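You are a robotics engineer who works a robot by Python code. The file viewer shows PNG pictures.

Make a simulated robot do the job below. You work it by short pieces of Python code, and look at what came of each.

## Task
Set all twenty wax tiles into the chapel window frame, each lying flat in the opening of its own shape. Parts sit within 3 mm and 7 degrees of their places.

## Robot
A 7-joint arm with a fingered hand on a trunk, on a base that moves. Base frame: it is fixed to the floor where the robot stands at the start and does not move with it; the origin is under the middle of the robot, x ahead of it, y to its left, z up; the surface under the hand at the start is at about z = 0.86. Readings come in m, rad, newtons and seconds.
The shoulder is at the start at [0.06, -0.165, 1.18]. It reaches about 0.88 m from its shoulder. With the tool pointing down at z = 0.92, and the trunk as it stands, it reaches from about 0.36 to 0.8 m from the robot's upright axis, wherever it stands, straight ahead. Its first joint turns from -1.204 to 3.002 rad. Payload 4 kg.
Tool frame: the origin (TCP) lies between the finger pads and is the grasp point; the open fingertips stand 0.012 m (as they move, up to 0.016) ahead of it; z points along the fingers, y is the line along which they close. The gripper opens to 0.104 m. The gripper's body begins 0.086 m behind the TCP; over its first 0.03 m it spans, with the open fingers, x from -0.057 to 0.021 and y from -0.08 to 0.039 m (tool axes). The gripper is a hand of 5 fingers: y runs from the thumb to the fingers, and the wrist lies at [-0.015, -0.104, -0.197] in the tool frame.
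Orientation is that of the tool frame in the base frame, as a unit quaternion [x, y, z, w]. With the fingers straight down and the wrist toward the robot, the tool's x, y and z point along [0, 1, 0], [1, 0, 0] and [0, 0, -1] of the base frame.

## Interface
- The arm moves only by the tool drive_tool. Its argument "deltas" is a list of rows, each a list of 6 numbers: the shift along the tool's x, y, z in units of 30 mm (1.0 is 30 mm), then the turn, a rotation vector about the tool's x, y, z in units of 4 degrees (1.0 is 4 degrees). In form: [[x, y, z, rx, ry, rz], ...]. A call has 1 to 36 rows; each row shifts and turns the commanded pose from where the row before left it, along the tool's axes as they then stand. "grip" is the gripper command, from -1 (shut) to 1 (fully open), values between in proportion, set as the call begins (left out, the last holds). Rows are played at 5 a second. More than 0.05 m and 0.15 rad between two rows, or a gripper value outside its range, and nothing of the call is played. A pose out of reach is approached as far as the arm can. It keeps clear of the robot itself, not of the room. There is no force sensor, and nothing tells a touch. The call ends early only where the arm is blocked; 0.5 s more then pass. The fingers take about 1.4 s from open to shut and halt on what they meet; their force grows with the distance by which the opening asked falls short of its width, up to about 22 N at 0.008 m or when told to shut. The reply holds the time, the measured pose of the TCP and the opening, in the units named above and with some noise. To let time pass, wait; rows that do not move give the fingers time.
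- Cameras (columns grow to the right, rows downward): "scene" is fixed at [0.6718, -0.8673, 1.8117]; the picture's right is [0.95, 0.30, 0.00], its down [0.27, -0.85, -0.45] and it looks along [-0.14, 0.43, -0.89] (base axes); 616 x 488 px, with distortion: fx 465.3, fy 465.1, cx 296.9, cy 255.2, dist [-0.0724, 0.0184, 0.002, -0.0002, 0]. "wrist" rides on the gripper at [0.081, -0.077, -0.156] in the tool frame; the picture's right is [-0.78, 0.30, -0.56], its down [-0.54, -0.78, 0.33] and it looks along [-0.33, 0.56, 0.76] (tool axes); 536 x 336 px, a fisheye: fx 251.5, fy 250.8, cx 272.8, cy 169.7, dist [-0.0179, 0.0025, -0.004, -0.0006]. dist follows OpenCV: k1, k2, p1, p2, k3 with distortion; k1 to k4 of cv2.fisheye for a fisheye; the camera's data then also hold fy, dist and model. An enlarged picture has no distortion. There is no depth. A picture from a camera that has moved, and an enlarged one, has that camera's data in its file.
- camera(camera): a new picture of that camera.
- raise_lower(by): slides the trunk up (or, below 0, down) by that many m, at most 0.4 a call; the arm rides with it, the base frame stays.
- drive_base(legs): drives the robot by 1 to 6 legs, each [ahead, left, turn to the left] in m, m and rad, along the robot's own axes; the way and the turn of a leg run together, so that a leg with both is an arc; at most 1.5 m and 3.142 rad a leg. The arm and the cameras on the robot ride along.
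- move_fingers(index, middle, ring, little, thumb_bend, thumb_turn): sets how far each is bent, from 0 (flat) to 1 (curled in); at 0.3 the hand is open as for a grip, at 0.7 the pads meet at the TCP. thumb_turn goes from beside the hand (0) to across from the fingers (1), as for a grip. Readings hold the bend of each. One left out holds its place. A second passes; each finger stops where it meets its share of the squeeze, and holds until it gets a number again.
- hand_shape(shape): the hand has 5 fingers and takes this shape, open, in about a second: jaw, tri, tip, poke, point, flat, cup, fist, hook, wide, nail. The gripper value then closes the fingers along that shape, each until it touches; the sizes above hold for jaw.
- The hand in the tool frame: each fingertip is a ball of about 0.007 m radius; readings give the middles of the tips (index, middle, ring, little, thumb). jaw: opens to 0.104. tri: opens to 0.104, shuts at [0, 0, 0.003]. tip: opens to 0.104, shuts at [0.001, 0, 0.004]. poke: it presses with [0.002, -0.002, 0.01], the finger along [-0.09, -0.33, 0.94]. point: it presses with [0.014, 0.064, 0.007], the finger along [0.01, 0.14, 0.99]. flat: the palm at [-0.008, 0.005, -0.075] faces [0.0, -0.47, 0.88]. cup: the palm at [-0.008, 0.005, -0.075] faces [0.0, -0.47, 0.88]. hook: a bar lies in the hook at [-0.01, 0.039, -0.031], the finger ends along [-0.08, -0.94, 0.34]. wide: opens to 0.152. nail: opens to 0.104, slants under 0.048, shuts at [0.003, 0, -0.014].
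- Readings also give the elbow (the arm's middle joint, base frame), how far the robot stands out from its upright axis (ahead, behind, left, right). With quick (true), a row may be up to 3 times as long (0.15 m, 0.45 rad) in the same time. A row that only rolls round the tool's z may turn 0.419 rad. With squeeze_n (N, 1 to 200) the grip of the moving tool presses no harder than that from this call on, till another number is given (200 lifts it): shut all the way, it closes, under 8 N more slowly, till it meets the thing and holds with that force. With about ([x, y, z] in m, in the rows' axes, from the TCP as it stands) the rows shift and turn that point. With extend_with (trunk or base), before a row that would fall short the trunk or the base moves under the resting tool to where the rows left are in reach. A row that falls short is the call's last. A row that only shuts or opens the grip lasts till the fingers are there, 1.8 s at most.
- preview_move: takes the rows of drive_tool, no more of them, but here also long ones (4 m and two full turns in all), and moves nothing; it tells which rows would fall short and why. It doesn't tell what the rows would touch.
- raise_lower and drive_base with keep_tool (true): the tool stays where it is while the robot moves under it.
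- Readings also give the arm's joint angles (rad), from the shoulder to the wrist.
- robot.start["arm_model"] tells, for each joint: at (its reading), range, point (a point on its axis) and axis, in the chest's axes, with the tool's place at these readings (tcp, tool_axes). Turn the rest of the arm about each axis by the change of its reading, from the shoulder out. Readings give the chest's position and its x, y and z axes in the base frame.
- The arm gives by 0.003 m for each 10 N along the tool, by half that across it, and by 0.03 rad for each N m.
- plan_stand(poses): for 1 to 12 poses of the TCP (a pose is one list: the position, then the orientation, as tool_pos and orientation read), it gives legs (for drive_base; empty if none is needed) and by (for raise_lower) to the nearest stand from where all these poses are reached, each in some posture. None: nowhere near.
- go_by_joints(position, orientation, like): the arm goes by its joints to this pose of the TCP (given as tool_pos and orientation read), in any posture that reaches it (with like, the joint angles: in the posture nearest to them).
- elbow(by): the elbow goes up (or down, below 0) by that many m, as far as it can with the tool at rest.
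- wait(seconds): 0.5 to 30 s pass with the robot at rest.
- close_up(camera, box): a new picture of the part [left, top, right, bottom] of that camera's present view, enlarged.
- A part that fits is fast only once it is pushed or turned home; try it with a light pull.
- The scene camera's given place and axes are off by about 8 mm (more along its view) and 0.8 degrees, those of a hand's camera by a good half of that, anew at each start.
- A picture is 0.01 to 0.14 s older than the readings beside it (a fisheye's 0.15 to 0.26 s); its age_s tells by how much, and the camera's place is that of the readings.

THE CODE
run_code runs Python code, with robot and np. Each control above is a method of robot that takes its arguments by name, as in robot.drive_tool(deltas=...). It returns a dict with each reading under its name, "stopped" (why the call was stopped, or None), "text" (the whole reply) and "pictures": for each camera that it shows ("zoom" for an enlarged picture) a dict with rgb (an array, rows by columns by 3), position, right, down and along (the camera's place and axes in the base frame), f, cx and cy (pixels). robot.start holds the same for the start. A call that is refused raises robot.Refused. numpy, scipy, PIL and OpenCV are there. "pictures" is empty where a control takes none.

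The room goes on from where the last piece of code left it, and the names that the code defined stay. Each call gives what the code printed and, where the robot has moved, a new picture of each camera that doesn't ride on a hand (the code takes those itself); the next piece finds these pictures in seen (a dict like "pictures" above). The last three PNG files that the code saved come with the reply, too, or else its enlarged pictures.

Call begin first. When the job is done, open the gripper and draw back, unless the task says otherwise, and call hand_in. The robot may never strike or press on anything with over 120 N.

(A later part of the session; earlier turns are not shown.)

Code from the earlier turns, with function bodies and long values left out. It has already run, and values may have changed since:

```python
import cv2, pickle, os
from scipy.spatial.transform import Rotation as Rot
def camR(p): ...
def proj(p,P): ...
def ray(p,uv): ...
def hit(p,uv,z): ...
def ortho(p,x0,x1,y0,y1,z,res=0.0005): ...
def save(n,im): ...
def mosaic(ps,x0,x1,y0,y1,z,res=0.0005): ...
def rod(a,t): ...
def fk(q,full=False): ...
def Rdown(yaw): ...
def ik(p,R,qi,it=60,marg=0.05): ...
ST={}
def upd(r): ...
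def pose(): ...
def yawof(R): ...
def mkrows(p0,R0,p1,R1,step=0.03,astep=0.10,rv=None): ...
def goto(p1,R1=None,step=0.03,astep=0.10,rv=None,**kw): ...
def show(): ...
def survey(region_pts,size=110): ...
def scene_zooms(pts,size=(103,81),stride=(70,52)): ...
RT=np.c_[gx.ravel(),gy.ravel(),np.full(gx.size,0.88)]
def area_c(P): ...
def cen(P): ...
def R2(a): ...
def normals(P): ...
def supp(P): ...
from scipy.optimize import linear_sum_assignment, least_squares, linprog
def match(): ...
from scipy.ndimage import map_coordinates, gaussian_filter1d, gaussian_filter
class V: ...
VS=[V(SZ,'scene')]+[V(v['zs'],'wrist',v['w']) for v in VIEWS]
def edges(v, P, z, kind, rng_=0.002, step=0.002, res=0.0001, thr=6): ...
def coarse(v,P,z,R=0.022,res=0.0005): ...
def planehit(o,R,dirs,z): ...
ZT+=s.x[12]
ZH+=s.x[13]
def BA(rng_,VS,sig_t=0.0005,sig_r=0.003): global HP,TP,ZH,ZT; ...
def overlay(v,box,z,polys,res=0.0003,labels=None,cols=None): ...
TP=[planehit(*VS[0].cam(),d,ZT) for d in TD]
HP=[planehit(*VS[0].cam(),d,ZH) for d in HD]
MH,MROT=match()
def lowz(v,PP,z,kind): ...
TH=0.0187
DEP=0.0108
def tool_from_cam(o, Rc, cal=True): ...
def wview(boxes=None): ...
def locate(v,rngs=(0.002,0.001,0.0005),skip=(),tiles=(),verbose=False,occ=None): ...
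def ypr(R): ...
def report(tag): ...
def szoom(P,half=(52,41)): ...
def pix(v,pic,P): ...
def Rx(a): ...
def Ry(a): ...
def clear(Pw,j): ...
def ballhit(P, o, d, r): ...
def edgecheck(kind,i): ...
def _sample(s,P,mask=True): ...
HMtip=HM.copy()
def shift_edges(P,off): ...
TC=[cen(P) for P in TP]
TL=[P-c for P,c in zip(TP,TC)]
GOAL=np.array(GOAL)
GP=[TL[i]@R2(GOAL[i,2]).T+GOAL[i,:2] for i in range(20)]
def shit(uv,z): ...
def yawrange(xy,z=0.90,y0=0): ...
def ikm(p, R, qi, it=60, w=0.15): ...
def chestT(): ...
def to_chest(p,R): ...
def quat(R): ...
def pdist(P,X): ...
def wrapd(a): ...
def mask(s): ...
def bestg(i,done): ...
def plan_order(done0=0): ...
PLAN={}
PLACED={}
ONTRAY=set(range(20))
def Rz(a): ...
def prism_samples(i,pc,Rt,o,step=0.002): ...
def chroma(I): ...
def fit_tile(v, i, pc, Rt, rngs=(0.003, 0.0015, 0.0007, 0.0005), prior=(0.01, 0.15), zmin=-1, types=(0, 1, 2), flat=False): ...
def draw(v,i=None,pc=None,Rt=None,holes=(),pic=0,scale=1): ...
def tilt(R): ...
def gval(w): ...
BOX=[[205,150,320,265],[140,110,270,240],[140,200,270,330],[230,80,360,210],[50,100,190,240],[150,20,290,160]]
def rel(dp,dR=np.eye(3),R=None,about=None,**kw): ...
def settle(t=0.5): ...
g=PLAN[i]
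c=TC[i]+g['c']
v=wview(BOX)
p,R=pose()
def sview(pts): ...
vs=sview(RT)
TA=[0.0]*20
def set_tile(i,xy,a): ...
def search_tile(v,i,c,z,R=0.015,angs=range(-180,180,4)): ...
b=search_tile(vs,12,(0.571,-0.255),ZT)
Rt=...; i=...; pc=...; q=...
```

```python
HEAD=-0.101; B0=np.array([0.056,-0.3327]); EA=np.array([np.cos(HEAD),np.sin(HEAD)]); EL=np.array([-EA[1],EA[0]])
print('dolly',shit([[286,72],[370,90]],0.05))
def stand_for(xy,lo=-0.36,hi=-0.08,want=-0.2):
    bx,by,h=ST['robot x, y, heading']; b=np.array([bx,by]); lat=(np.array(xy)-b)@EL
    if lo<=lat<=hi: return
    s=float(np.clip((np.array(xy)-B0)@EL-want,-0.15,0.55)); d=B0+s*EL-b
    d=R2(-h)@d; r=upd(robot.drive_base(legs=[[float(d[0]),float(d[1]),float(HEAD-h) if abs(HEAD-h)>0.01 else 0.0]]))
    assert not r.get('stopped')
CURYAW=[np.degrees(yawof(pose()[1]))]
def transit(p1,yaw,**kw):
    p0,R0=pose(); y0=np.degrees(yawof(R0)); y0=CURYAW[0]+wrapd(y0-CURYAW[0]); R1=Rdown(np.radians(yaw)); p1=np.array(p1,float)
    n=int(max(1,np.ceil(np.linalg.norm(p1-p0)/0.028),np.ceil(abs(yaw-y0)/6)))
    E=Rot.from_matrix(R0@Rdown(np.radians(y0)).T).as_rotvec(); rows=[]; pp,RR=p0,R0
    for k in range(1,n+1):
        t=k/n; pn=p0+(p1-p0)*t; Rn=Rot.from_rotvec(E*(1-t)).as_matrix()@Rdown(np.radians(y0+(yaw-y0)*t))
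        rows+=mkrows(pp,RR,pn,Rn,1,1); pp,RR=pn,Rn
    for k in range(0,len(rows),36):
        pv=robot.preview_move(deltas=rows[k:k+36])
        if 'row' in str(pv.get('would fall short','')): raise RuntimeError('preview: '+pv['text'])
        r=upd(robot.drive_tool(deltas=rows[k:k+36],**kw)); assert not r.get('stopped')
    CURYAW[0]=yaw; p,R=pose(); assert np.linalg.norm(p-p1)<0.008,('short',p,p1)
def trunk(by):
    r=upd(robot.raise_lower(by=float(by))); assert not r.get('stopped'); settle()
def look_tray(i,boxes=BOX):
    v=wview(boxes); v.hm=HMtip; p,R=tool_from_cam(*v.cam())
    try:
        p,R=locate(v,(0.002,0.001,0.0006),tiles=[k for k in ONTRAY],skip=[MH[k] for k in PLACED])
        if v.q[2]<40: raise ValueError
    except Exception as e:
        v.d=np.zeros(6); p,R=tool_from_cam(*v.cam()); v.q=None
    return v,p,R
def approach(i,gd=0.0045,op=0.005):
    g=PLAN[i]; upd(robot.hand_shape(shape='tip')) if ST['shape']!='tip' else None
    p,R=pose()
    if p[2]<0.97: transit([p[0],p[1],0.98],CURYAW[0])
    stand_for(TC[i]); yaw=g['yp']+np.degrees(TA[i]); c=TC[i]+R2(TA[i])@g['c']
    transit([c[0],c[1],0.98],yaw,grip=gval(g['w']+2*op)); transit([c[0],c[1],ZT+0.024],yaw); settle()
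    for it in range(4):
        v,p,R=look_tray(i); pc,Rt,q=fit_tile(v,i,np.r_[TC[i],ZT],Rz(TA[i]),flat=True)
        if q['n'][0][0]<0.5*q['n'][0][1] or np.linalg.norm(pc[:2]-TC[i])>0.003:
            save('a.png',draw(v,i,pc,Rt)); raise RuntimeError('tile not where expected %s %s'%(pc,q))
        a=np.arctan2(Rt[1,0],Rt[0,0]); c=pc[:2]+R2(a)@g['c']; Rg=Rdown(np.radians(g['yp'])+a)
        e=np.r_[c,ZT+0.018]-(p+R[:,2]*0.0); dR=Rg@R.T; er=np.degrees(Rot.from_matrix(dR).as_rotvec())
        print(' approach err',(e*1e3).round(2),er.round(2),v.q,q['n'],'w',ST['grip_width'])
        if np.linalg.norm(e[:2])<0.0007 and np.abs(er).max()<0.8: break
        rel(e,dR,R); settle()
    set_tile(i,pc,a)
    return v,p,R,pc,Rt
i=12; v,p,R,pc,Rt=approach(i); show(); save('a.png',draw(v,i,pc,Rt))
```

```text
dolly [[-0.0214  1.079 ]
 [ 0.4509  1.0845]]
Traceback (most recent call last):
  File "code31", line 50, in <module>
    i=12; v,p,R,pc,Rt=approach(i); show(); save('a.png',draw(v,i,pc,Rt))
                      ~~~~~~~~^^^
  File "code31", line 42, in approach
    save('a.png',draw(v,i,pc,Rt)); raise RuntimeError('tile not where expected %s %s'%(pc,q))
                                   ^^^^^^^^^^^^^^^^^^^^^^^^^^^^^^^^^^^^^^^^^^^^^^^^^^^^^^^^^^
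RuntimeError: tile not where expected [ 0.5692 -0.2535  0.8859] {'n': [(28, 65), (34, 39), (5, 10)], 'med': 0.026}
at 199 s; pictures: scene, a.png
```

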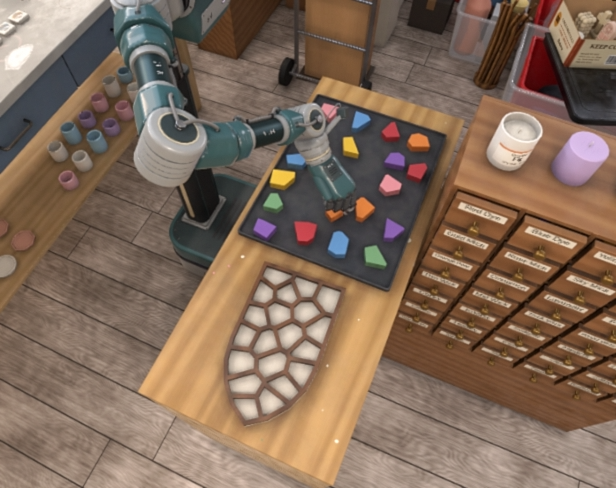

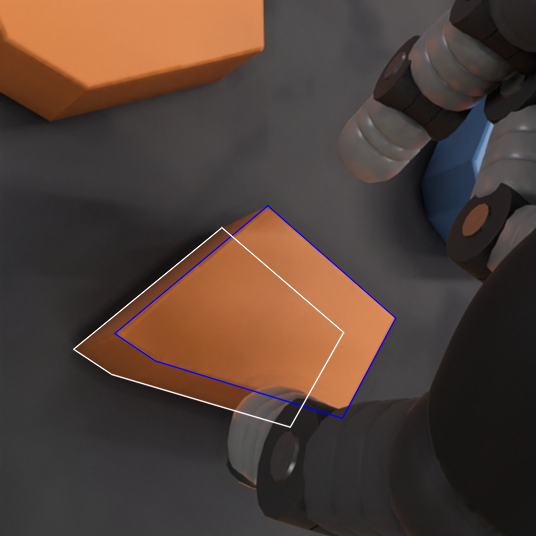

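```python
import inspect
def fit_tile(v,i,pc,Rt,rngs=(0.003,0.0015,0.0007,0.0005),prior=(0.01,0.15),zmin=-1,types=(0,1,2),flat=False):
    o,Rc=v.cam(); p0,R0=pc.copy(),Rt.copy()
    col=np.nanmedian(v.sample(pc+np.array([[a,b,0] for a in(-.005,0,.005) for b in(-.005,0,.005)])@Rt.T,False),0); ch=chroma(col); sat=np.linalg.norm(ch-1/3)
    for g in rngs:
        X,E,O,K=prism_samples(i,pc,Rt,o); W=pc+X@Rt.T; k=(W[:,2]>zmin)&np.isin(K,types); X,E,O,K,W=X[k],E[k],O[k],K[k],W[k]
        Ew=E@Rt.T; vd=W-o; vd/=np.linalg.norm(vd,axis=1,keepdims=True); n=np.cross(Ew,vd); n/=np.linalg.norm(n,axis=1,keepdims=True); n*=np.sign((n*(O@Rt.T)).sum(1))[:,None]
        res=0.0001; s=np.arange(-g-0.001,g+0.001+1e-9,res)
        I=v.sample(W[:,None,None]+s[None,:,None,None]*n[:,None,None]+np.array([-.0006,0,.0006])[None,None,:,None]*Ew[:,None,None],False).mean(2)
        ok=~np.isnan(I).any((1,2)); I=np.nan_to_num(I); G=np.linalg.norm(gaussian_filter1d(I,2.5,axis=1,order=1),axis=-1)*10
        inside=np.roll(I,7,axis=1); dch=np.linalg.norm(chroma(inside)-ch,axis=-1); br=inside.sum(-1)/col.sum()
        good=np.where((K==0)[:,None],(br>0.62)&(dch<0.35*sat+0.02),(dch<0.7*sat+0.02)&(br<1.0))
        pk=(G>=np.roll(G,1,1))&(G>=np.roll(G,-1,1))&good; Gm=(np.minimum(G,120)*pk*(1-0.3*np.abs(s)/g))[:,10:-10]; j=Gm.argmax(1)+10; ar=np.arange(len(j)); ok&=Gm.max(1)>10
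        den=G[ar,j-1]-2*G[ar,j]+G[ar,j+1]; off=s[j]+res*np.clip(0.5*(G[ar,j-1]-G[ar,j+1])/np.where(den==0,-1,den),-1,1)
        m=W+off[:,None]*n-o; npl=np.cross(Ew,m); npl/=np.linalg.norm(npl,axis=1,keepdims=True); npl*=np.sign((npl*n).sum(1))[:,None]
        Xk,nk,Kk=X[ok],npl[ok],K[ok]; wt=np.where(Kk==0,1,0.5)
        def ap(x): return pc+x[:3],Rot.from_rotvec(x[3:]).as_matrix()@Rt
        def f(x):
            p,R=ap(x); dp=(p-p0)/prior[0]; dr=Rot.from_matrix(R@R0.T).as_rotvec()/prior[1]
            return np.r_[((p+Xk@R.T-o)*nk).sum(1)*wt/max(0.0001,g/8),dp,dr]
        def ff(x): return f(np.r_[x[0],x[1],0,0,0,x[2]])
        if flat: sol=least_squares(ff,np.zeros(3),loss='cauchy',x_scale=[1e-3,1e-3,.02]); x=np.r_[sol.x[:2],0,0,0,sol.x[2]]
        else: sol=least_squares(f,np.zeros(6),loss='cauchy',x_scale=[1e-3]*3+[.02]*3); x=sol.x
        pc,Rt=ap(x)
    r=((pc+Xk@Rt.T-o)*nk).sum(1)*1e3
    return pc,Rt,dict(n=[(int((np.abs(r[Kk==k])<0.2).sum()),int((K==k).sum())) for k in range(3)],med=round(float(np.median(np.abs(r))),3))
def lineup(i):
    g=PLAN[i]
    for it in range(5):
        v,p,R=look_tray(i); pc,Rt,q=fit_tile(v,i,np.r_[TC[i],ZT],Rz(TA[i]),flat=True)
        if q['n'][0][0]<0.5*q['n'][0][1] or np.linalg.norm(pc[:2]-TC[i])>0.003:
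            save('a.png',draw(v,i,pc,Rt)); raise RuntimeError('tile not where expected %s %s'%(pc,q))
        a=np.arctan2(Rt[1,0],Rt[0,0]); c=pc[:2]+R2(a)@g['c']; Rg=Rdown(np.radians(g['yp'])+a)
        e=np.r_[c,ZT+0.018]-p-Rg[:,1]*YOFF; dR=Rg@R.T; er=np.degrees(Rot.from_matrix(dR).as_rotvec())
        print(' approach err',(e*1e3).round(2),er.round(2),v.q,q['n'],'w',ST['grip_width'])
        if (np.linalg.norm(e[:2])<0.0008 and np.abs(er).max()<0.8) or it==4: break
        rel(e,dR,R); settle()
    set_tile(i,pc,a)
    return v,p,R,pc,Rt
YOFF=0.0
def approach(i,op=0.006):
    g=PLAN[i]; upd(robot.hand_shape(shape='tip')) if ST['shape']!='tip' else None
    p,R=pose()
    if p[2]<0.97: transit([p[0],p[1],0.98],CURYAW[0])
    stand_for(TC[i]); yaw=g['yp']+np.degrees(TA[i]); c=TC[i]+R2(TA[i])@g['c']
    transit([c[0],c[1],0.98],yaw,grip=gval(g['w']+2*op)); transit([c[0],c[1],ZT+0.022],yaw); settle()
    return lineup(i)
upd(robot.drive_tool(deltas=[[0]*6],grip=gval(PLAN[12]['w']+0.012)))
v,p,R,pc,Rt=lineup(12); show()
GD=0.004
trunk(ZT-GD+0.0037-p[2]); v,p,R=look_tray(12); pc,Rt,q=fit_tile(v,12,pc,Rt); print(p,ypr(R),v.q,pc,tilt(Rt),q,ST['fingertips'][0],ST['fingertips'][4]); save('a.png',draw(v,12,pc,Rt))
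z=szoom(pc); save('b.png',z['rgb'])
```

```text
approach err [-0.79 -2.56 -5.97] [-0.07 -0.04  0.13] (184, 0.049, 156) [(55, 65), (34, 39), (5, 10)] w 0.0423
 approach err [-0.03  0.23 -0.44] [-0.06 -0.03  0.14] (186, 0.046, 163) [(58, 65), (15, 20), (5, 10)] w 0.0426
t 200.6 p [ 0.5715 -0.255   0.9041] yaw -29.6 tilt [0.04 0.16] w 0.0426 q [1.571, 0.922, -2.119, 2.058, 0.597, -1.225, 1.913] base [0.0907, -0.01, -0.095] chest z 1.2655
[ 0.5709 -0.2544  0.8857] [-29.6094  -0.0004   0.0943] (175, 0.058, 157) [ 0.5691 -0.2533  0.8862] [-20.5221   0.0505  -0.0218] {'n': [(62, 65), (36, 39), (3, 10)], 'med': 0.018} [-0.0006, 0.0291, 0.0044] [-0.0002, -0.0307, 0.0038]
at 202 s; pictures: scene, a.png, b.png
```

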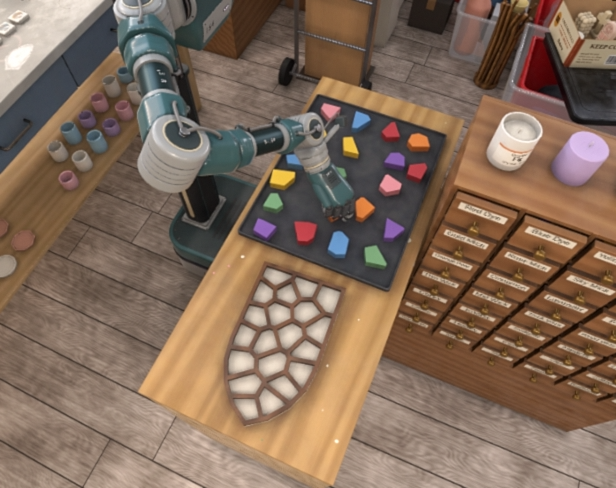

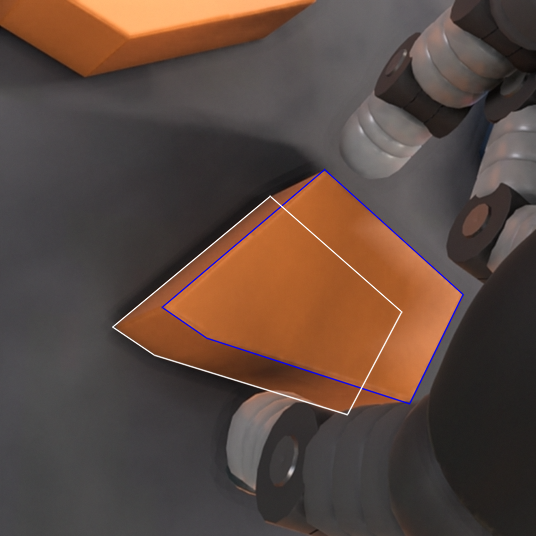

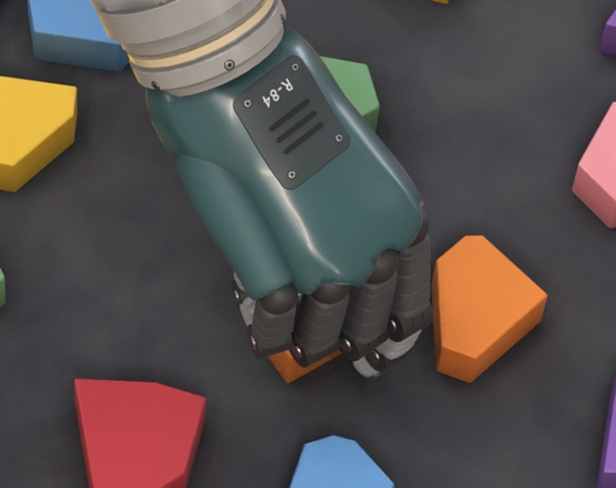

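```python
HELD={}
def inhand(p,R,pc,Rt): HELD['p']=R.T@(pc-p); HELD['R']=R.T@Rt
def predicted(p,R): return p+R@HELD['p'],R@HELD['R']
inhand(p,R,pc,Rt); print(HELD['p'])
upd(robot.drive_tool(deltas=[[0]*6],grip=-1,squeeze_n=5)); settle(1.0); print(ST['grip_width'],ST['fingertips'][0],ST['fingertips'][4],ST['bend'])
v,p,R=look_tray(12); pc,Rt,q=fit_tile(v,12,*predicted(p,R)); inhand(p,R,pc,Rt); print(p,ypr(R),v.q,pc,tilt(Rt),q,HELD['p']); a=draw(v,12,pc,Rt)
ONTRAY.discard(12)
trunk(0.03)
v,p,R=look_tray(12); pc,Rt,q=fit_tile(v,12,*predicted(p,R)); inhand(p,R,pc,Rt); print(p,ypr(R),v.q,pc,tilt(Rt),q,HELD['p']); save('a.png',np.hstack([a,draw(v,12,pc,Rt)]))
print(ST['grip_width'],ST['fingertips'][0],ST['fingertips'][4],ST['bend'])
```

```text
[ 0.     -0.0021 -0.0005]
0.0277 [0.0002, 0.021, 0.0047] [-0.0007, -0.0215, 0.0032] [0.58, 1.0, 1.0, 1.0, 0.59, 1.0]
[ 0.5709 -0.2543  0.8855] [-29.5968   0.0099   0.088 ] (158, 0.057, 135) [ 0.5709 -0.2544  0.8868] [-21.5871   0.2234  -0.4754] {'n': [(49, 65), (10, 20), (1, 10)], 'med': 0.018} [-0.0001  0.0001 -0.0013]
[ 0.571  -0.2543  0.9153] [-29.605   -0.0246   0.0834] (161, 0.048, 135) [ 0.5711 -0.2541  0.917 ] [-21.5999   0.4877  -0.5053] {'n': [(46, 65), (4, 20), (0, 10)], 'med': 0.026} [ 0.0002 -0.     -0.0016]
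0.0277 [0.0002, 0.021, 0.0047] [-0.0007, -0.0215, 0.0032] [0.58, 1.0, 1.0, 1.0, 0.59, 1.0]
at 206 s; pictures: scene, a.png
```

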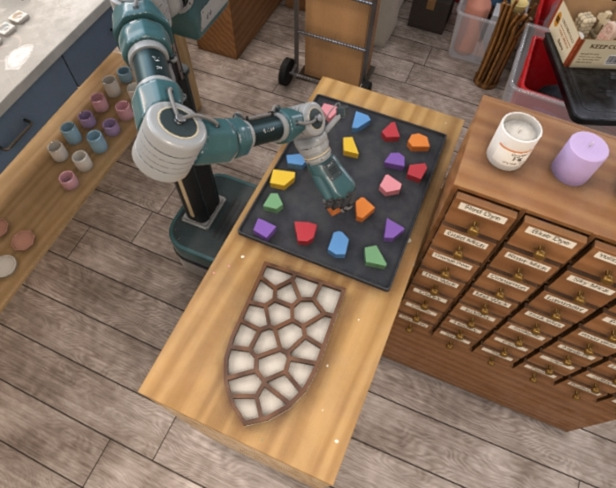

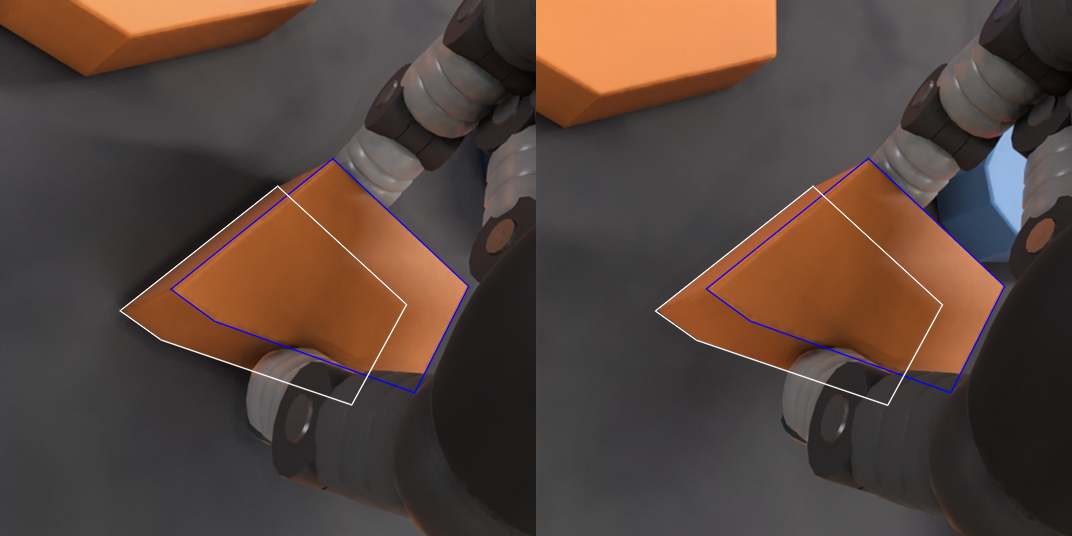

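```python
def bigdraw(v,i,pc,Rt,holes=(),sc_=2,pic=0,gain=1.0):
    p=v.pics[pic]; im=cv2.resize(np.clip(p['rgb']*gain,0,255).astype(np.uint8),None,fx=sc_,fy=sc_,interpolation=cv2.INTER_CUBIC)
    def dots(P,c):
        for u in pix(v,p,P): cv2.circle(im,tuple(np.round(((u+0.5)*sc_-0.5)*16).astype(int)),16,c,-1,cv2.LINE_AA,4)
    if i is not None:
        X,E,O,K=prism_samples(i,pc,Rt,v.cam()[0]); W=pc+X@Rt.T; dots(W[K==0],(0,0,255)); dots(W[K>0],(0,255,0))
    for j in holes:
        P=HP[j]; Q=np.vstack([np.linspace(P[k],P[(k+1)%len(P)],12) for k in range(len(P))]); dots(np.c_[Q,np.full(len(Q),ZH)],(0,255,255))
    return im
save('a.png',bigdraw(v,12,pc,Rt,gain=1.3))
def profiles(v,i,pc,Rt):
    o=v.cam()[0]; X,E,O,K=prism_samples(i,pc,Rt,o); W=pc+X@Rt.T; Ew=E@Rt.T; vd=W-o; vd/=np.linalg.norm(vd,axis=1,keepdims=True); n=np.cross(Ew,vd); n/=np.linalg.norm(n,axis=1,keepdims=True); n*=np.sign((n*(O@Rt.T)).sum(1))[:,None]
    s=np.arange(-0.002,0.00201,0.00005); od=np.argsort(K,kind='stable'); I=np.nan_to_num(v.sample(W[od,None]+s[None,:,None]*n[od,None],False)).astype(np.uint8)
    im=cv2.resize(I.transpose(1,0,2),None,fx=10,fy=4,interpolation=cv2.INTER_NEAREST); im[162,::3]=255; return im
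save('b.png',profiles(v,12,pc,Rt))
```

```text
at 206 s; pictures: a.png, b.png
```

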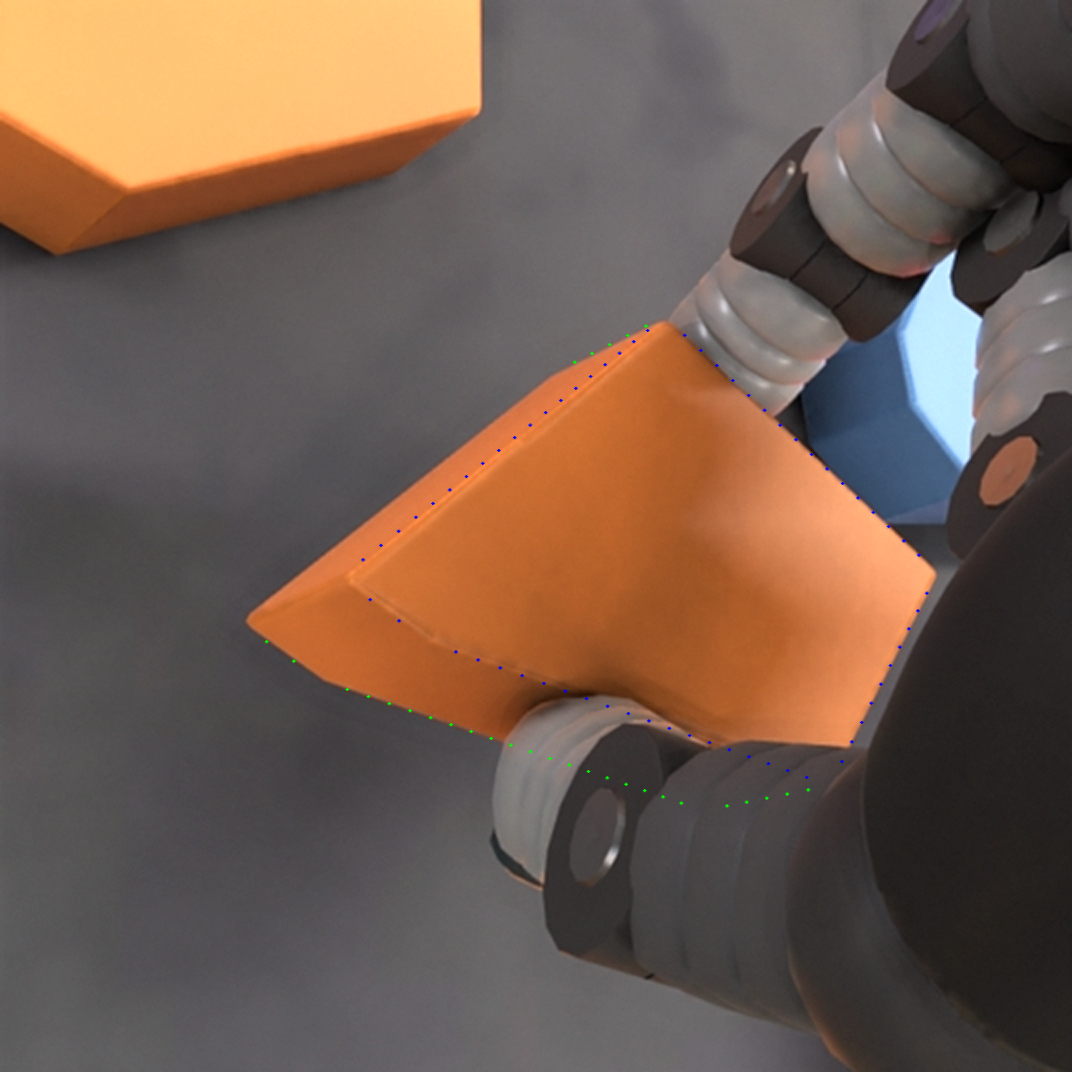

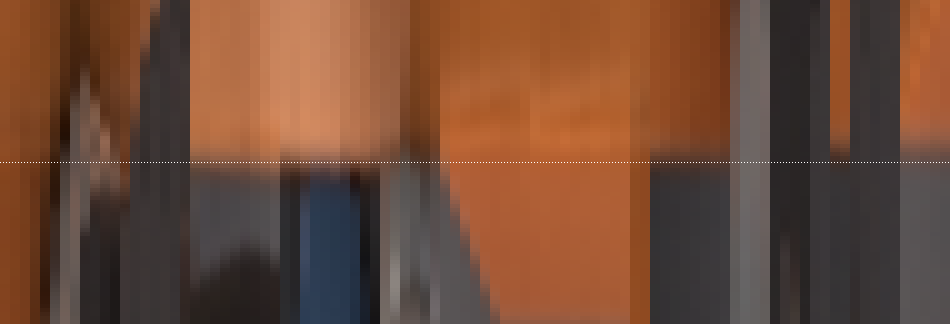

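```python
SIL=np.zeros(4)  # outset, top, bottom, constant
def prism_samples(i,pc,Rt,o,step=0.0015):
    P=TL[i]; N,L=normals(P); n=len(P); ol=(o-pc)@Rt; S=[]
    fc=[((ol[:2]-P[k])@N[k])/np.linalg.norm(ol) for k in range(n)]
    for k in range(n):
        a,b=P[k],P[(k+1)%n]; m=int((L[k]-0.004)/step)
        if m>=1:
            for t in (0.002+(np.arange(m)+.5)/m*(L[k]-0.004))/L[k]:
                q=a+t*(b-a); e=np.r_[(b-a)/L[k],0]
                if fc[k]<0: S.append((np.r_[q,0],e,np.r_[N[k],0],0))
                else: S.append((np.r_[q,-TH],e,np.r_[N[k],0],1))
        if (fc[k]>0.03 and fc[k-1]<-0.03) or (fc[k]<-0.03 and fc[k-1]>0.03):
            out=N[k-1]+N[k]; out=out/(1+N[k-1]@N[k])
            for z in np.arange(0.004,TH-0.003,step*1.5): S.append((np.r_[a,-z],np.r_[0,0,1.],np.r_[out,0],2))
    return [np.array(x) for x in zip(*S)]
def sil_measure(v,i,pc,Rt,g,col,zmin=-1,sil=None):
    o=v.cam()[0]; ch=chroma(col); sat=np.linalg.norm(ch-1/3); sil=SIL if sil is None else sil
    X,E,O,K=prism_samples(i,pc,Rt,o); W=pc+X@Rt.T; k=(W[:,2]>zmin); X,E,O,K,W=X[k],E[k],O[k],K[k],W[k]
    Ew=E@Rt.T; vd=W-o; vd/=np.linalg.norm(vd,axis=1,keepdims=True); n=np.cross(Ew,vd); n/=np.linalg.norm(n,axis=1,keepdims=True); n*=np.sign((n*(O@Rt.T)).sum(1))[:,None]
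    nz=np.abs(n@Rt[:,2]); F=np.c_[(n*(O@Rt.T)).sum(1),nz*(K==0),nz*(K==1),np.ones(len(K))]; bias=F@sil; bias[K==2]=0
    res=0.0001; s=np.arange(-g-0.001,g+0.001+1e-9,res)
    I=v.sample((W+bias[:,None]*n)[:,None,None]+s[None,:,None,None]*n[:,None,None]+np.array([-.0005,0,.0005])[None,None,:,None]*Ew[:,None,None],False).mean(2)
    ok=~np.isnan(I).any((1,2)); I=np.nan_to_num(I); G=np.linalg.norm(gaussian_filter1d(I,2.0,axis=1,order=1),axis=-1)*10
    ci=chroma(np.roll(I,6,axis=1)); co=chroma(np.roll(I,-6,axis=1)); u=(ch-1/3)/sat
    si=(ci-1/3)@u; so=(co-1/3)@u; perp=np.linalg.norm(ci-1/3-si[...,None]*u,axis=-1)
    good=(si>0.55*sat)&(perp<0.4*si+0.01)&((si-so>0.2*sat)|(np.linalg.norm(ci-co,axis=-1)>0.35*sat))
    pk=(G>=np.roll(G,1,1))&(G>=np.roll(G,-1,1))&good; Gm=(np.minimum(G,120)*pk*(1-0.3*np.abs(s)/g))[:,10:-10]; j=Gm.argmax(1)+10; ar=np.arange(len(j)); ok&=Gm.max(1)>15
    den=G[ar,j-1]-2*G[ar,j]+G[ar,j+1]; off=s[j]+res*np.clip(0.5*(G[ar,j-1]-G[ar,j+1])/np.where(den==0,-1,den),-1,1)
    m=W+off[:,None]*n-o; npl=np.cross(Ew,m); npl/=np.linalg.norm(npl,axis=1,keepdims=True); npl*=np.sign((npl*n).sum(1))[:,None]
    return X,K,npl,off,F,ok
def topcol(v,pc,Rt): return np.nanmedian(v.sample(pc+np.array([[a,b,0] for a in(-.005,0,.005) for b in(-.005,0,.005)])@Rt.T,False),0)
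FF=[];OO=[];KK=[]
for v_ in VS[1:]:
    for i in range(20):
        if i==12: continue
        c=np.r_[TC[i],ZT]
        if v_.dirs(c)[2]<0.8 or np.linalg.norm(c-v_.cam()[0])>0.36 or np.isnan(v_.sample(c[None])).any(): continue
        X,K,npl,off,F,ok=sil_measure(v_,i,c,np.eye(3),0.001,topcol(v_,c,np.eye(3))); FF+=list(F[ok]);OO+=list(off[ok]);KK+=list(K[ok])
FF,OO,KK=map(np.array,(FF,OO,KK)); m=KK<2
s=least_squares(lambda x:(FF[m]@x-OO[m]*1e3),np.zeros(4),loss='cauchy',f_scale=0.08); print(m.sum(),s.x,np.median(np.abs(s.fun)),np.median(OO[KK==2])*1e3)
for k in (0,1):
    for lo in np.arange(0,0.8,0.1):
        mm=(KK==k)&(FF[:,1+k]>=lo)&(FF[:,1+k]<lo+0.1)
        if mm.sum()>5: print(k,'%.1f'%lo,mm.sum(),'%.3f'%(np.median(OO[mm])*1e3),'%.3f'%np.median(FF[mm]@s.x))
```

```text
2437 [-1.2783 -0.6613 -0.5262  1.399 ] 0.0438776166325785 -0.13057326210994027
0 0.0 135 0.083 0.084
0 0.1 324 0.042 0.038
0 0.2 283 0.007 -0.007
0 0.3 280 -0.029 -0.030
0 0.4 89 -0.081 -0.039
0 0.5 225 -0.025 -0.035
0 0.6 32 0.005 -0.006
1 0.0 231 0.079 0.091
1 0.1 285 0.066 0.055
1 0.2 188 0.045 0.029
1 0.3 244 0.047 0.017
1 0.4 100 0.021 0.020
1 0.5 21 -0.139 0.055
at 206 s; pictures: none, as the robot has not moved
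```

```python
SIL=s.x*1e-3
def fit_tile(v,i,pc,Rt,rngs=(0.003,0.0015,0.0007,0.0005),prior=(0.003,0.05),zmin=-1,flat=False):
    o,Rc=v.cam(); p0,R0=pc.copy(),Rt.copy(); col=topcol(v,pc,Rt)
    for g in rngs:
        X,K,npl,off,F,ok=sil_measure(v,i,pc,Rt,g,col,zmin)
        Xk,nk,Kk=X[ok],npl[ok],K[ok]; wt=np.where(Kk==2,0.3,1.0)
        def ap(x): return pc+x[:3],Rot.from_rotvec(x[3:]).as_matrix()@Rt
        def f(x):
            p,R=ap(x); dp=(p-p0)/prior[0]; dr=Rot.from_matrix(R@R0.T).as_rotvec()/prior[1]
            return np.r_[((p+Xk@R.T-o)*nk).sum(1)*wt/max(0.0001,g/6),dp,dr]
        def ff(x): return f(np.r_[x[0],x[1],0,0,0,x[2]])
        if flat: sol=least_squares(ff,np.zeros(3),loss='cauchy',x_scale=[1e-3,1e-3,.02]); x=np.r_[sol.x[:2],0,0,0,sol.x[2]]
        else: sol=least_squares(f,np.zeros(6),loss='cauchy',x_scale=[1e-3]*3+[.02]*3); x=sol.x
        pc,Rt=ap(x)
    r=((pc+Xk@Rt.T-o)*nk).sum(1)*1e3
    return pc,Rt,dict(n=[(int((np.abs(r[Kk==k])<0.2).sum()),int((K==k).sum())) for k in range(3)],med=round(float(np.median(np.abs(r))),3))
def bot(pc,Rt): return pc-Rt[:,2]*TH
for vi,i in ((1,16),(1,17),(3,9),(5,4),(5,5),(12,16),(12,17),(9,18),(4,10),(6,2),(3,13),(2,18),(2,14)):
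    a,b,q=fit_tile(VS[vi],i,np.r_[TC[i],ZT]+[0.001,0.001,0.001],Rz(0.02)); print(vi,i,((bot(a,b)-np.r_[TC[i],ZT-TH])*1e3).round(2),tilt(b).round(2),q)
pc,Rt,q=fit_tile(v,12,*predicted(p,R)); inhand(p,R,pc,Rt); print(p,pc,tilt(Rt),q,HELD['p'])
def goal_tool(i,h):
    # tool pose that puts the tile level over its opening, bottom h above the frame top
    Rg=Rz(GOAL[i,2]); R=Rg@HELD['R'].T; return np.r_[GOAL[i,:2],ZH+h+TH]-R@HELD['p'],R
def carry(i):
    p,R=pose(); transit([p[0],p[1],0.98],CURYAW[0])
    pg,Rg=goal_tool(i,0.02); yaw=np.degrees(yawof(Rg)); yaw=PLAN[i]['yq']+wrapd(yaw-PLAN[i]['yq'])
    stand_for(pg[:2],lo=-0.40,hi=-0.12,want=-0.25)
    transit([pg[0],pg[1],0.98],yaw); transit(pg,yaw); settle()
carry(12); show()
v=wview(BOX); v.hm=HMtip; p,R=locate(v,(0.003,0.0015,0.0007)); pc,Rt,q=fit_tile(v,12,*predicted(p,R)); inhand(p,R,pc,Rt); print(v.q,p,pc,tilt(Rt),q,HELD['p'])
save('a.png',bigdraw(v,12,pc,Rt,holes=[19,17,18]))
```

```text
1 16 [-0.08 -0.04  0.25] [-0.03  0.37  0.16] {'n': [(66, 71), (32, 32), (8, 12)], 'med': 0.028}
1 17 [-0.52  0.08  0.93] [ 0.31 -0.31 -0.22] {'n': [(50, 50), (44, 44), (8, 12)], 'med': 0.041}
3 9 [-0.07  0.06  0.07] [ 0.02  0.16 -0.11] {'n': [(60, 60), (42, 42), (6, 12)], 'med': 0.014}
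5 4 [0.05 0.39 0.04] [-0.03 -0.15 -1.36] {'n': [(70, 70), (23, 23), (6, 6)], 'med': 0.02}
5 5 [ 0.1   0.1  -0.26] [-0.03 -0.22 -0.07] {'n': [(59, 59), (39, 39), (11, 12)], 'med': 0.008}
12 16 [-0.21 -0.03  0.44] [ 0.19  0.96 -0.54] {'n': [(59, 60), (43, 43), (7, 12)], 'med': 0.017}
12 17 [-0.55 -0.17  0.63] [0.36 0.92 0.45] {'n': [(44, 50), (44, 44), (0, 0)], 'med': 0.028}
9 18 [-0.23 -0.03  0.08] [0.36 1.7  0.72] {'n': [(47, 47), (47, 48), (12, 12)], 'med': 0.026}
4 10 [-0.03  0.18  0.06] [ 0.04  0.08 -0.72] {'n': [(54, 54), (35, 35), (11, 12)], 'med': 0.023}
6 2 [-0.4  -0.09  0.14] [-0.06  1.91  0.93] {'n': [(52, 53), (39, 39), (6, 12)], 'med': 0.013}
3 13 [ 0.24 -0.19 -0.15] [-0.36 -1.03  0.95] {'n': [(56, 56), (27, 34), (10, 12)], 'med': 0.018}
2 18 [ 0.34  0.18 -0.97] [ 0.09 -0.26 -0.94] {'n': [(59, 59), (36, 36), (6, 12)], 'med': 0.012}
2 14 [ 0.39  0.23 -1.22] [ 0.1   0.92 -0.36] {'n': [(60, 60), (33, 33), (12, 12)], 'med': 0.015}
[ 0.571  -0.2543  0.9153] [ 0.5712 -0.2545  0.9165] [-21.7505   0.6569  -0.2683] {'n': [(32, 34), (38, 51), (6, 12)], 'med': 0.011} [-0.0002  0.0003 -0.0012]
t 215.2 p [ 0.5301 -0.7509  0.92  ] yaw 43.9 tilt [ 0.06 -0.15] w 0.0283 q [1.56, 1.175, -2.054, 1.71, 1.878, -0.492, -0.597] base [0.0385, -0.4442, -0.098] chest z 1.2808
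(546, 0.028, 530) [ 0.5304 -0.7516  0.919 ] [ 0.5306 -0.7518  0.9201] [51.6536  0.4934  0.5237] {'n': [(32, 34), (35, 51), (6, 12)], 'med': 0.012} [-0.0003  0.0001 -0.0011]
at 215 s; pictures: scene, a.png
```

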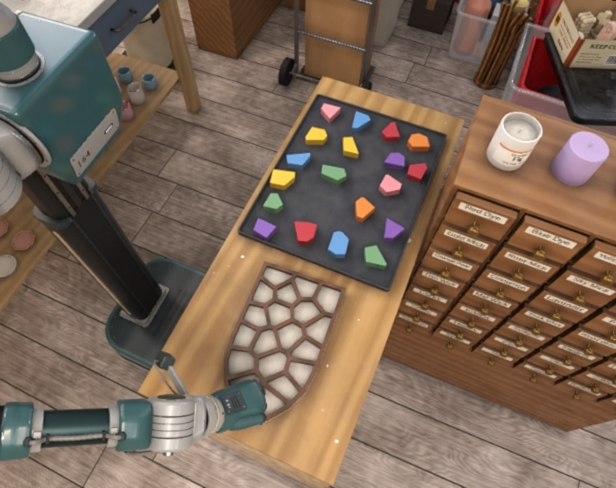

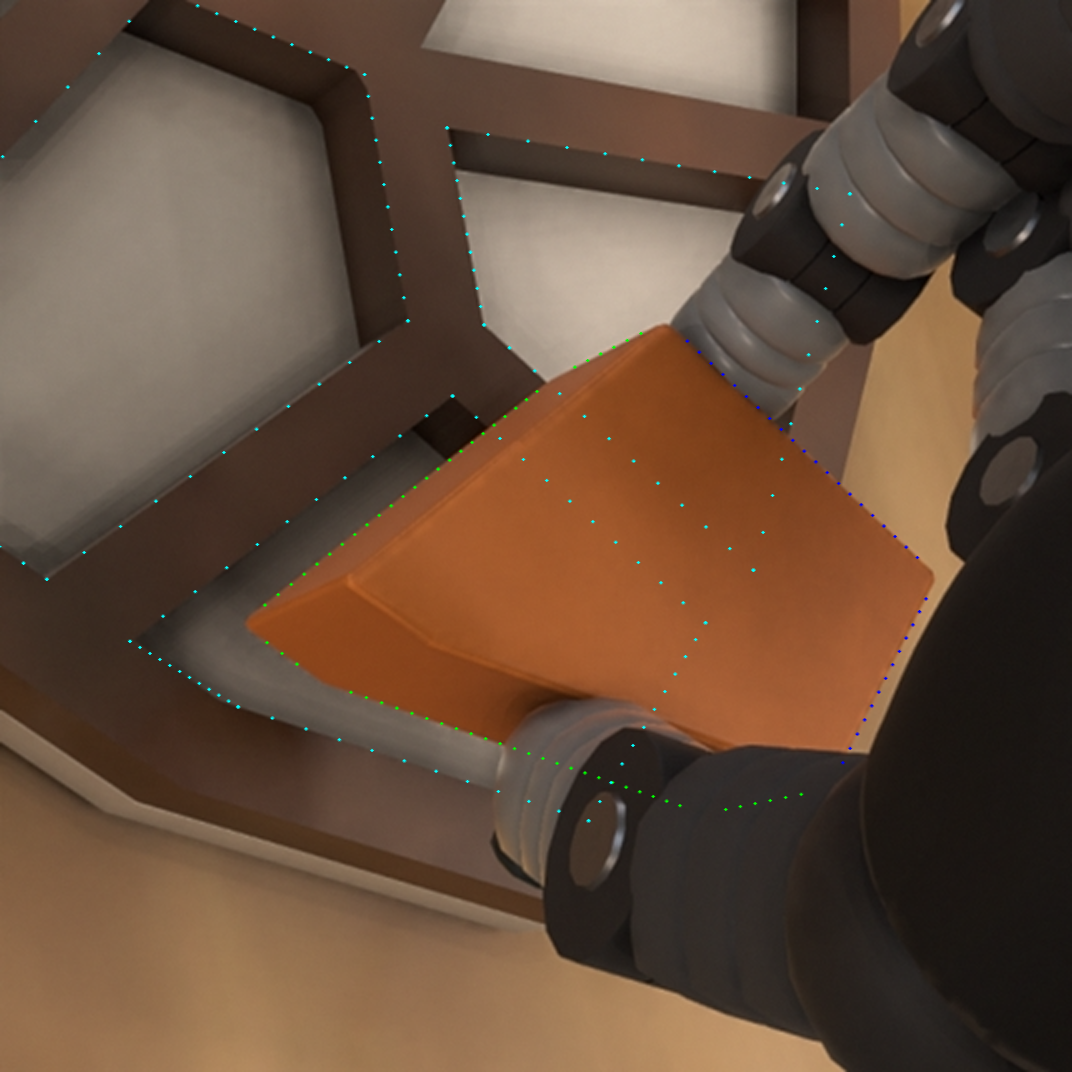

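```python
BIAS=[np.zeros(3),np.eye(3)]
def occl(held):
    prs=[(PLACED[k],ZH-DEP+TH+0.0005,ZH) for k in PLACED]
    if held is not None:
        i,pc,Rt=held; prs.append((TL[i]@Rt[:2,:2].T+pc[:2],pc[2]+0.001,pc[2]-TH))
    def f(v,d,z):
        o,R=v.cam(); m=np.zeros(len(d),bool)
        for P,z1,z0 in prs:
            if z1<=z+0.001: continue
            for zz in np.linspace(max(z0,z),z1,5):
                X=planehit(o,R,d,zz)
                if np.linalg.norm(X-cen(P),axis=1).min()<0.045: m|=pdist(P,X)<0.0012
        return m
    return f
ZP=ZH-DEP+TH
def locate2(v,held=None,rngs=(0.0025,0.001,0.0005)):
    oc=occl(held); filled={MH[k] for k in PLACED}
    for g in rngs:
        D=[];A=[];Nn=[];Z=[];Wt=[]
        items=[('H',HP[j],ZH,1.0) for j in range(20) if j not in filled]+[('T',PLACED[k],ZP,0.5) for k in PLACED]
        for kind,P,z,wt in items:
            c=np.r_[cen(P),z]
            if v.dirs(c)[2]<0.7 or np.linalg.norm(c-v.cam()[0])>0.32: continue
            e,d,o,fc=edges(v,P,z,kind,g,step=0.003); N,L=normals(P)
            if len(e)==0: continue
            m=~oc(v,d,z); e=e[m];d=d[m]
            D+=list(d);A+=list(P[e]);Nn+=list(N[e]);Z+=[z]*len(e);Wt+=[wt]*len(e)
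        D,A,Nn,Z,Wt=map(np.array,(D,A,Nn,Z,Wt))
        f=lambda x:np.r_[((planehit(*v.cam(None,x),D,Z)-A)*Nn).sum(1)*Wt/max(0.0001,g/6),x[:3]/0.001,x[3:]/0.002]
        s=least_squares(f,v.d,loss='cauchy',x_scale=[1e-3]*3+[5e-3]*3); v.d=s.x
    r=s.fun[:-6]*0.1/Wt; v.q=(len(r),round(float(np.median(np.abs(r))),3),int((np.abs(r)<0.15).sum()))
    return tool_from_cam(*v.cam())
def look_held(i,zmin=-1):
    v=wview(BOX); v.hm=HMtip; p,R=tool_from_cam(*v.cam())
    p,R=locate2(v,(i,)+predicted(p,R)); pp,RR=predicted(p,R)
    pc,Rt,q=fit_tile(v,i,pp,RR,rngs=(0.002,0.001,0.0005),zmin=zmin); q['slip']=(R.T@(pc-pp)*1e3).round(2).tolist(),round(np.degrees(Rot.from_matrix(Rt@RR.T).magnitude()),2)
    return v,p,R,pc,Rt,q
def unbias(pc,Rt): return pc-Rt@BIAS[0],Rt@BIAS[1].T
def perr(i,pc,Rt):
    pc,Rt=unbias(pc,Rt); b=bot(pc,Rt); B=np.c_[TL[i],np.full(len(TL[i]),-TH)]@Rt.T+pc
    ea=wrapd(np.degrees(GOAL[i,2])-tilt(Rt)[0]); worst=np.linalg.norm(B[:,:2]-GP[i],axis=1).max()
    return GOAL[i,:2]-b[:2],b[2]-ZH,ea,tilt(Rt)[1:],worst
def align(i,h=0.003,tol=0.00032,nmax=10):
    for it in range(nmax):
        v,p,R,pc,Rt,q=look_held(i); inhand(p,R,pc,Rt); e,hh,ea,tl,worst=perr(i,pc,Rt)
        print(' align e',(e*1e3).round(2),'h %.1f ea %.2f'%(hh*1e3,ea),'tilt',tl.round(1),'worst %.2f'%(worst*1e3),v.q,q['n'],q['slip'])
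        assert v.q[2]>40 and q['n'][0][0]+q['n'][1][0]>35,'poor view'
        if (worst<tol and abs(hh-h)<0.0015 and np.abs(tl).max()<1.0): return True,v,p,R,pc,Rt
        if it==nmax-1: return False,v,p,R,pc,Rt
        pu,Ru=unbias(pc,Rt); dR=Rz(GOAL[i,2])@Ru.T
        if np.abs(tl).max()<0.7: dR=Rz(np.radians(ea)) if abs(ea)>0.2 else np.eye(3)
        b=bot(pu,Ru); dz=h-hh
        if np.linalg.norm(e)<0.001 and abs(dz)<0.001: dz=0.0007*(1 if dz>0 else -1)
        dp=np.r_[e*(1 if np.linalg.norm(e)>0.001 else 0.8),dz]-(dR-np.eye(3))@(b-p)
        rel(dp,dR,R); settle()
ok,v,p,R,pc,Rt=align(12); save('a.png',bigdraw(v,12,pc,Rt,holes=[19],gain=1.3)); z=szoom(pc); save('b.png',z['rgb'])
```

```text
align e [0.   2.16] h 18.9 ea 0.29 tilt [0.5 0.5] worst 2.30 (446, 0.028, 437) [(32, 34), (35, 51), (6, 12)] ([-0.0, -0.0, 0.0], np.float64(0.02))
 align e [ 0.13 -0.23] h 2.9 ea -0.20 tilt [0.3 0.8] worst 0.34 (411, 0.027, 407) [(33, 34), (31, 51), (6, 12)] ([0.13, 0.02, -0.07], np.float64(0.45))
 align e [ 0.3  -0.73] h 4.1 ea -0.65 tilt [-0.1 -0. ] worst 1.06 (413, 0.027, 407) [(33, 34), (35, 51), (6, 12)] ([-0.12, -0.13, 0.08], np.float64(0.49))
 align e [-0.25 -0.1 ] h 3.1 ea -0.20 tilt [-0.2  0.2] worst 0.35 (413, 0.026, 406) [(32, 34), (32, 51), (6, 12)] ([0.01, -0.04, -0.03], np.float64(0.15))
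 align e [ 0.01 -0.39] h 2.3 ea 0.27 tilt [-0.2  0. ] worst 0.54 (414, 0.028, 407) [(33, 34), (36, 51), (5, 12)] ([-0.06, 0.02, 0.07], np.float64(0.09))
 align e [ 0.07 -0.29] h 2.2 ea 0.27 tilt [-0.2  0.1] worst 0.44 (414, 0.028, 408) [(33, 34), (35, 51), (6, 12)] ([0.02, -0.0, -0.02], np.float64(0.05))
 align e [0.35 0.59] h 3.5 ea -0.18 tilt [-0.1  0.1] worst 0.79 (410, 0.026, 407) [(33, 34), (31, 51), (6, 12)] ([0.07, -0.02, -0.09], np.float64(0.15))
 align e [-0.15  0.01] h 2.4 ea -0.22 tilt [-0.1  0. ] worst 0.24 (411, 0.027, 408) [(33, 34), (32, 51), (6, 12)] ([-0.04, 0.01, 0.06], np.float64(0.11))
at 223 s; pictures: scene, a.png, b.png
```

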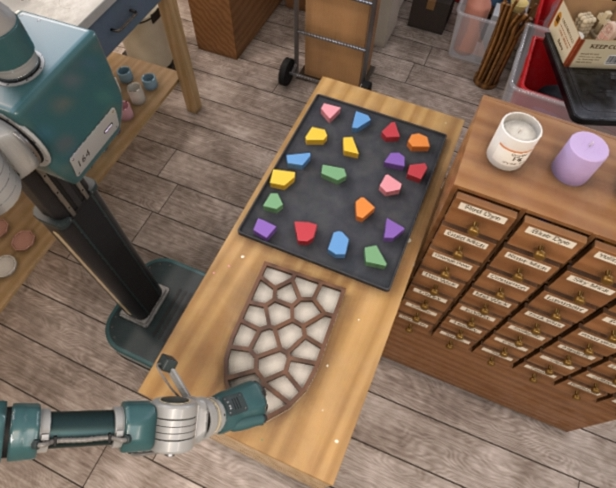

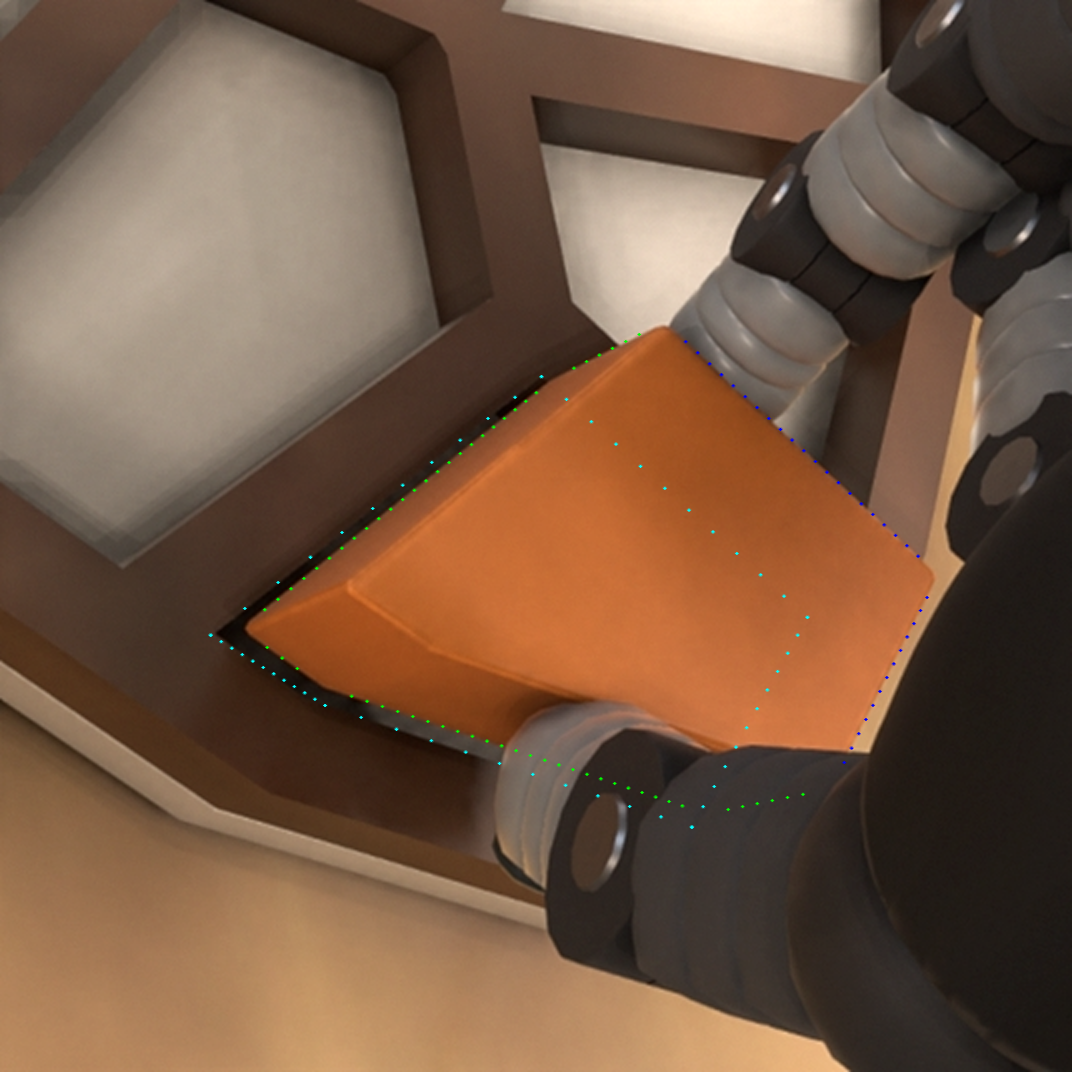

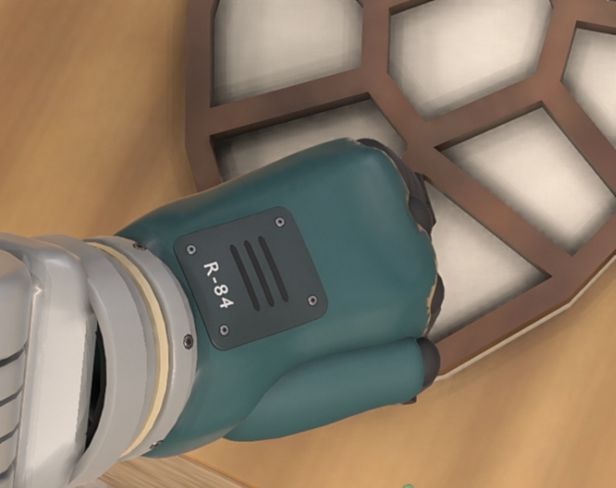

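```python
def down_to(i,h_now,h):
    trunk(h-h_now); v,p,R,pc,Rt,q=look_held(i,zmin=ZH+0.0005); e,hh,ea,tl,worst=perr(i,pc,Rt); hp=perr(i,*predicted(p,R))[1]
    print(' down e',(e*1e3).round(2),'h %.1f (hand %.1f) ea %.2f'%(hh*1e3,hp*1e3,ea),'tilt',tl.round(1),v.q,q['n'],q['slip']); return v,p,R,pc,Rt,q,hp
h=perr(12,pc,Rt)[1]
v,p,R,pc,Rt,q,h=down_to(12,h,-0.002); a=bigdraw(v,12,pc,Rt,holes=[19],gain=1.3,sc_=1)
if np.abs(q['slip'][0]).max()<0.7:
    v,p,R,pc,Rt,q,h=down_to(12,h,-0.005)
save('a.png',np.hstack([a,bigdraw(v,12,pc,Rt,holes=[19],gain=1.3,sc_=1)]))
```

```text
down e [-0.87  0.18] h -2.2 (hand -1.8) ea -0.24 tilt [-0.3 -0.3] (407, 0.028, 402) [(33, 34), (0, 0), (6, 12)] ([-0.2, 0.13, 0.37], np.float64(0.43))
 down e [-0.28  0.  ] h -5.3 (hand -4.9) ea -0.01 tilt [-0.4 -0.1] (397, 0.027, 392) [(33, 34), (0, 0), (3, 9)] ([-0.11, 0.17, 0.38], np.float64(0.4))
at 225 s; pictures: scene, a.png
```

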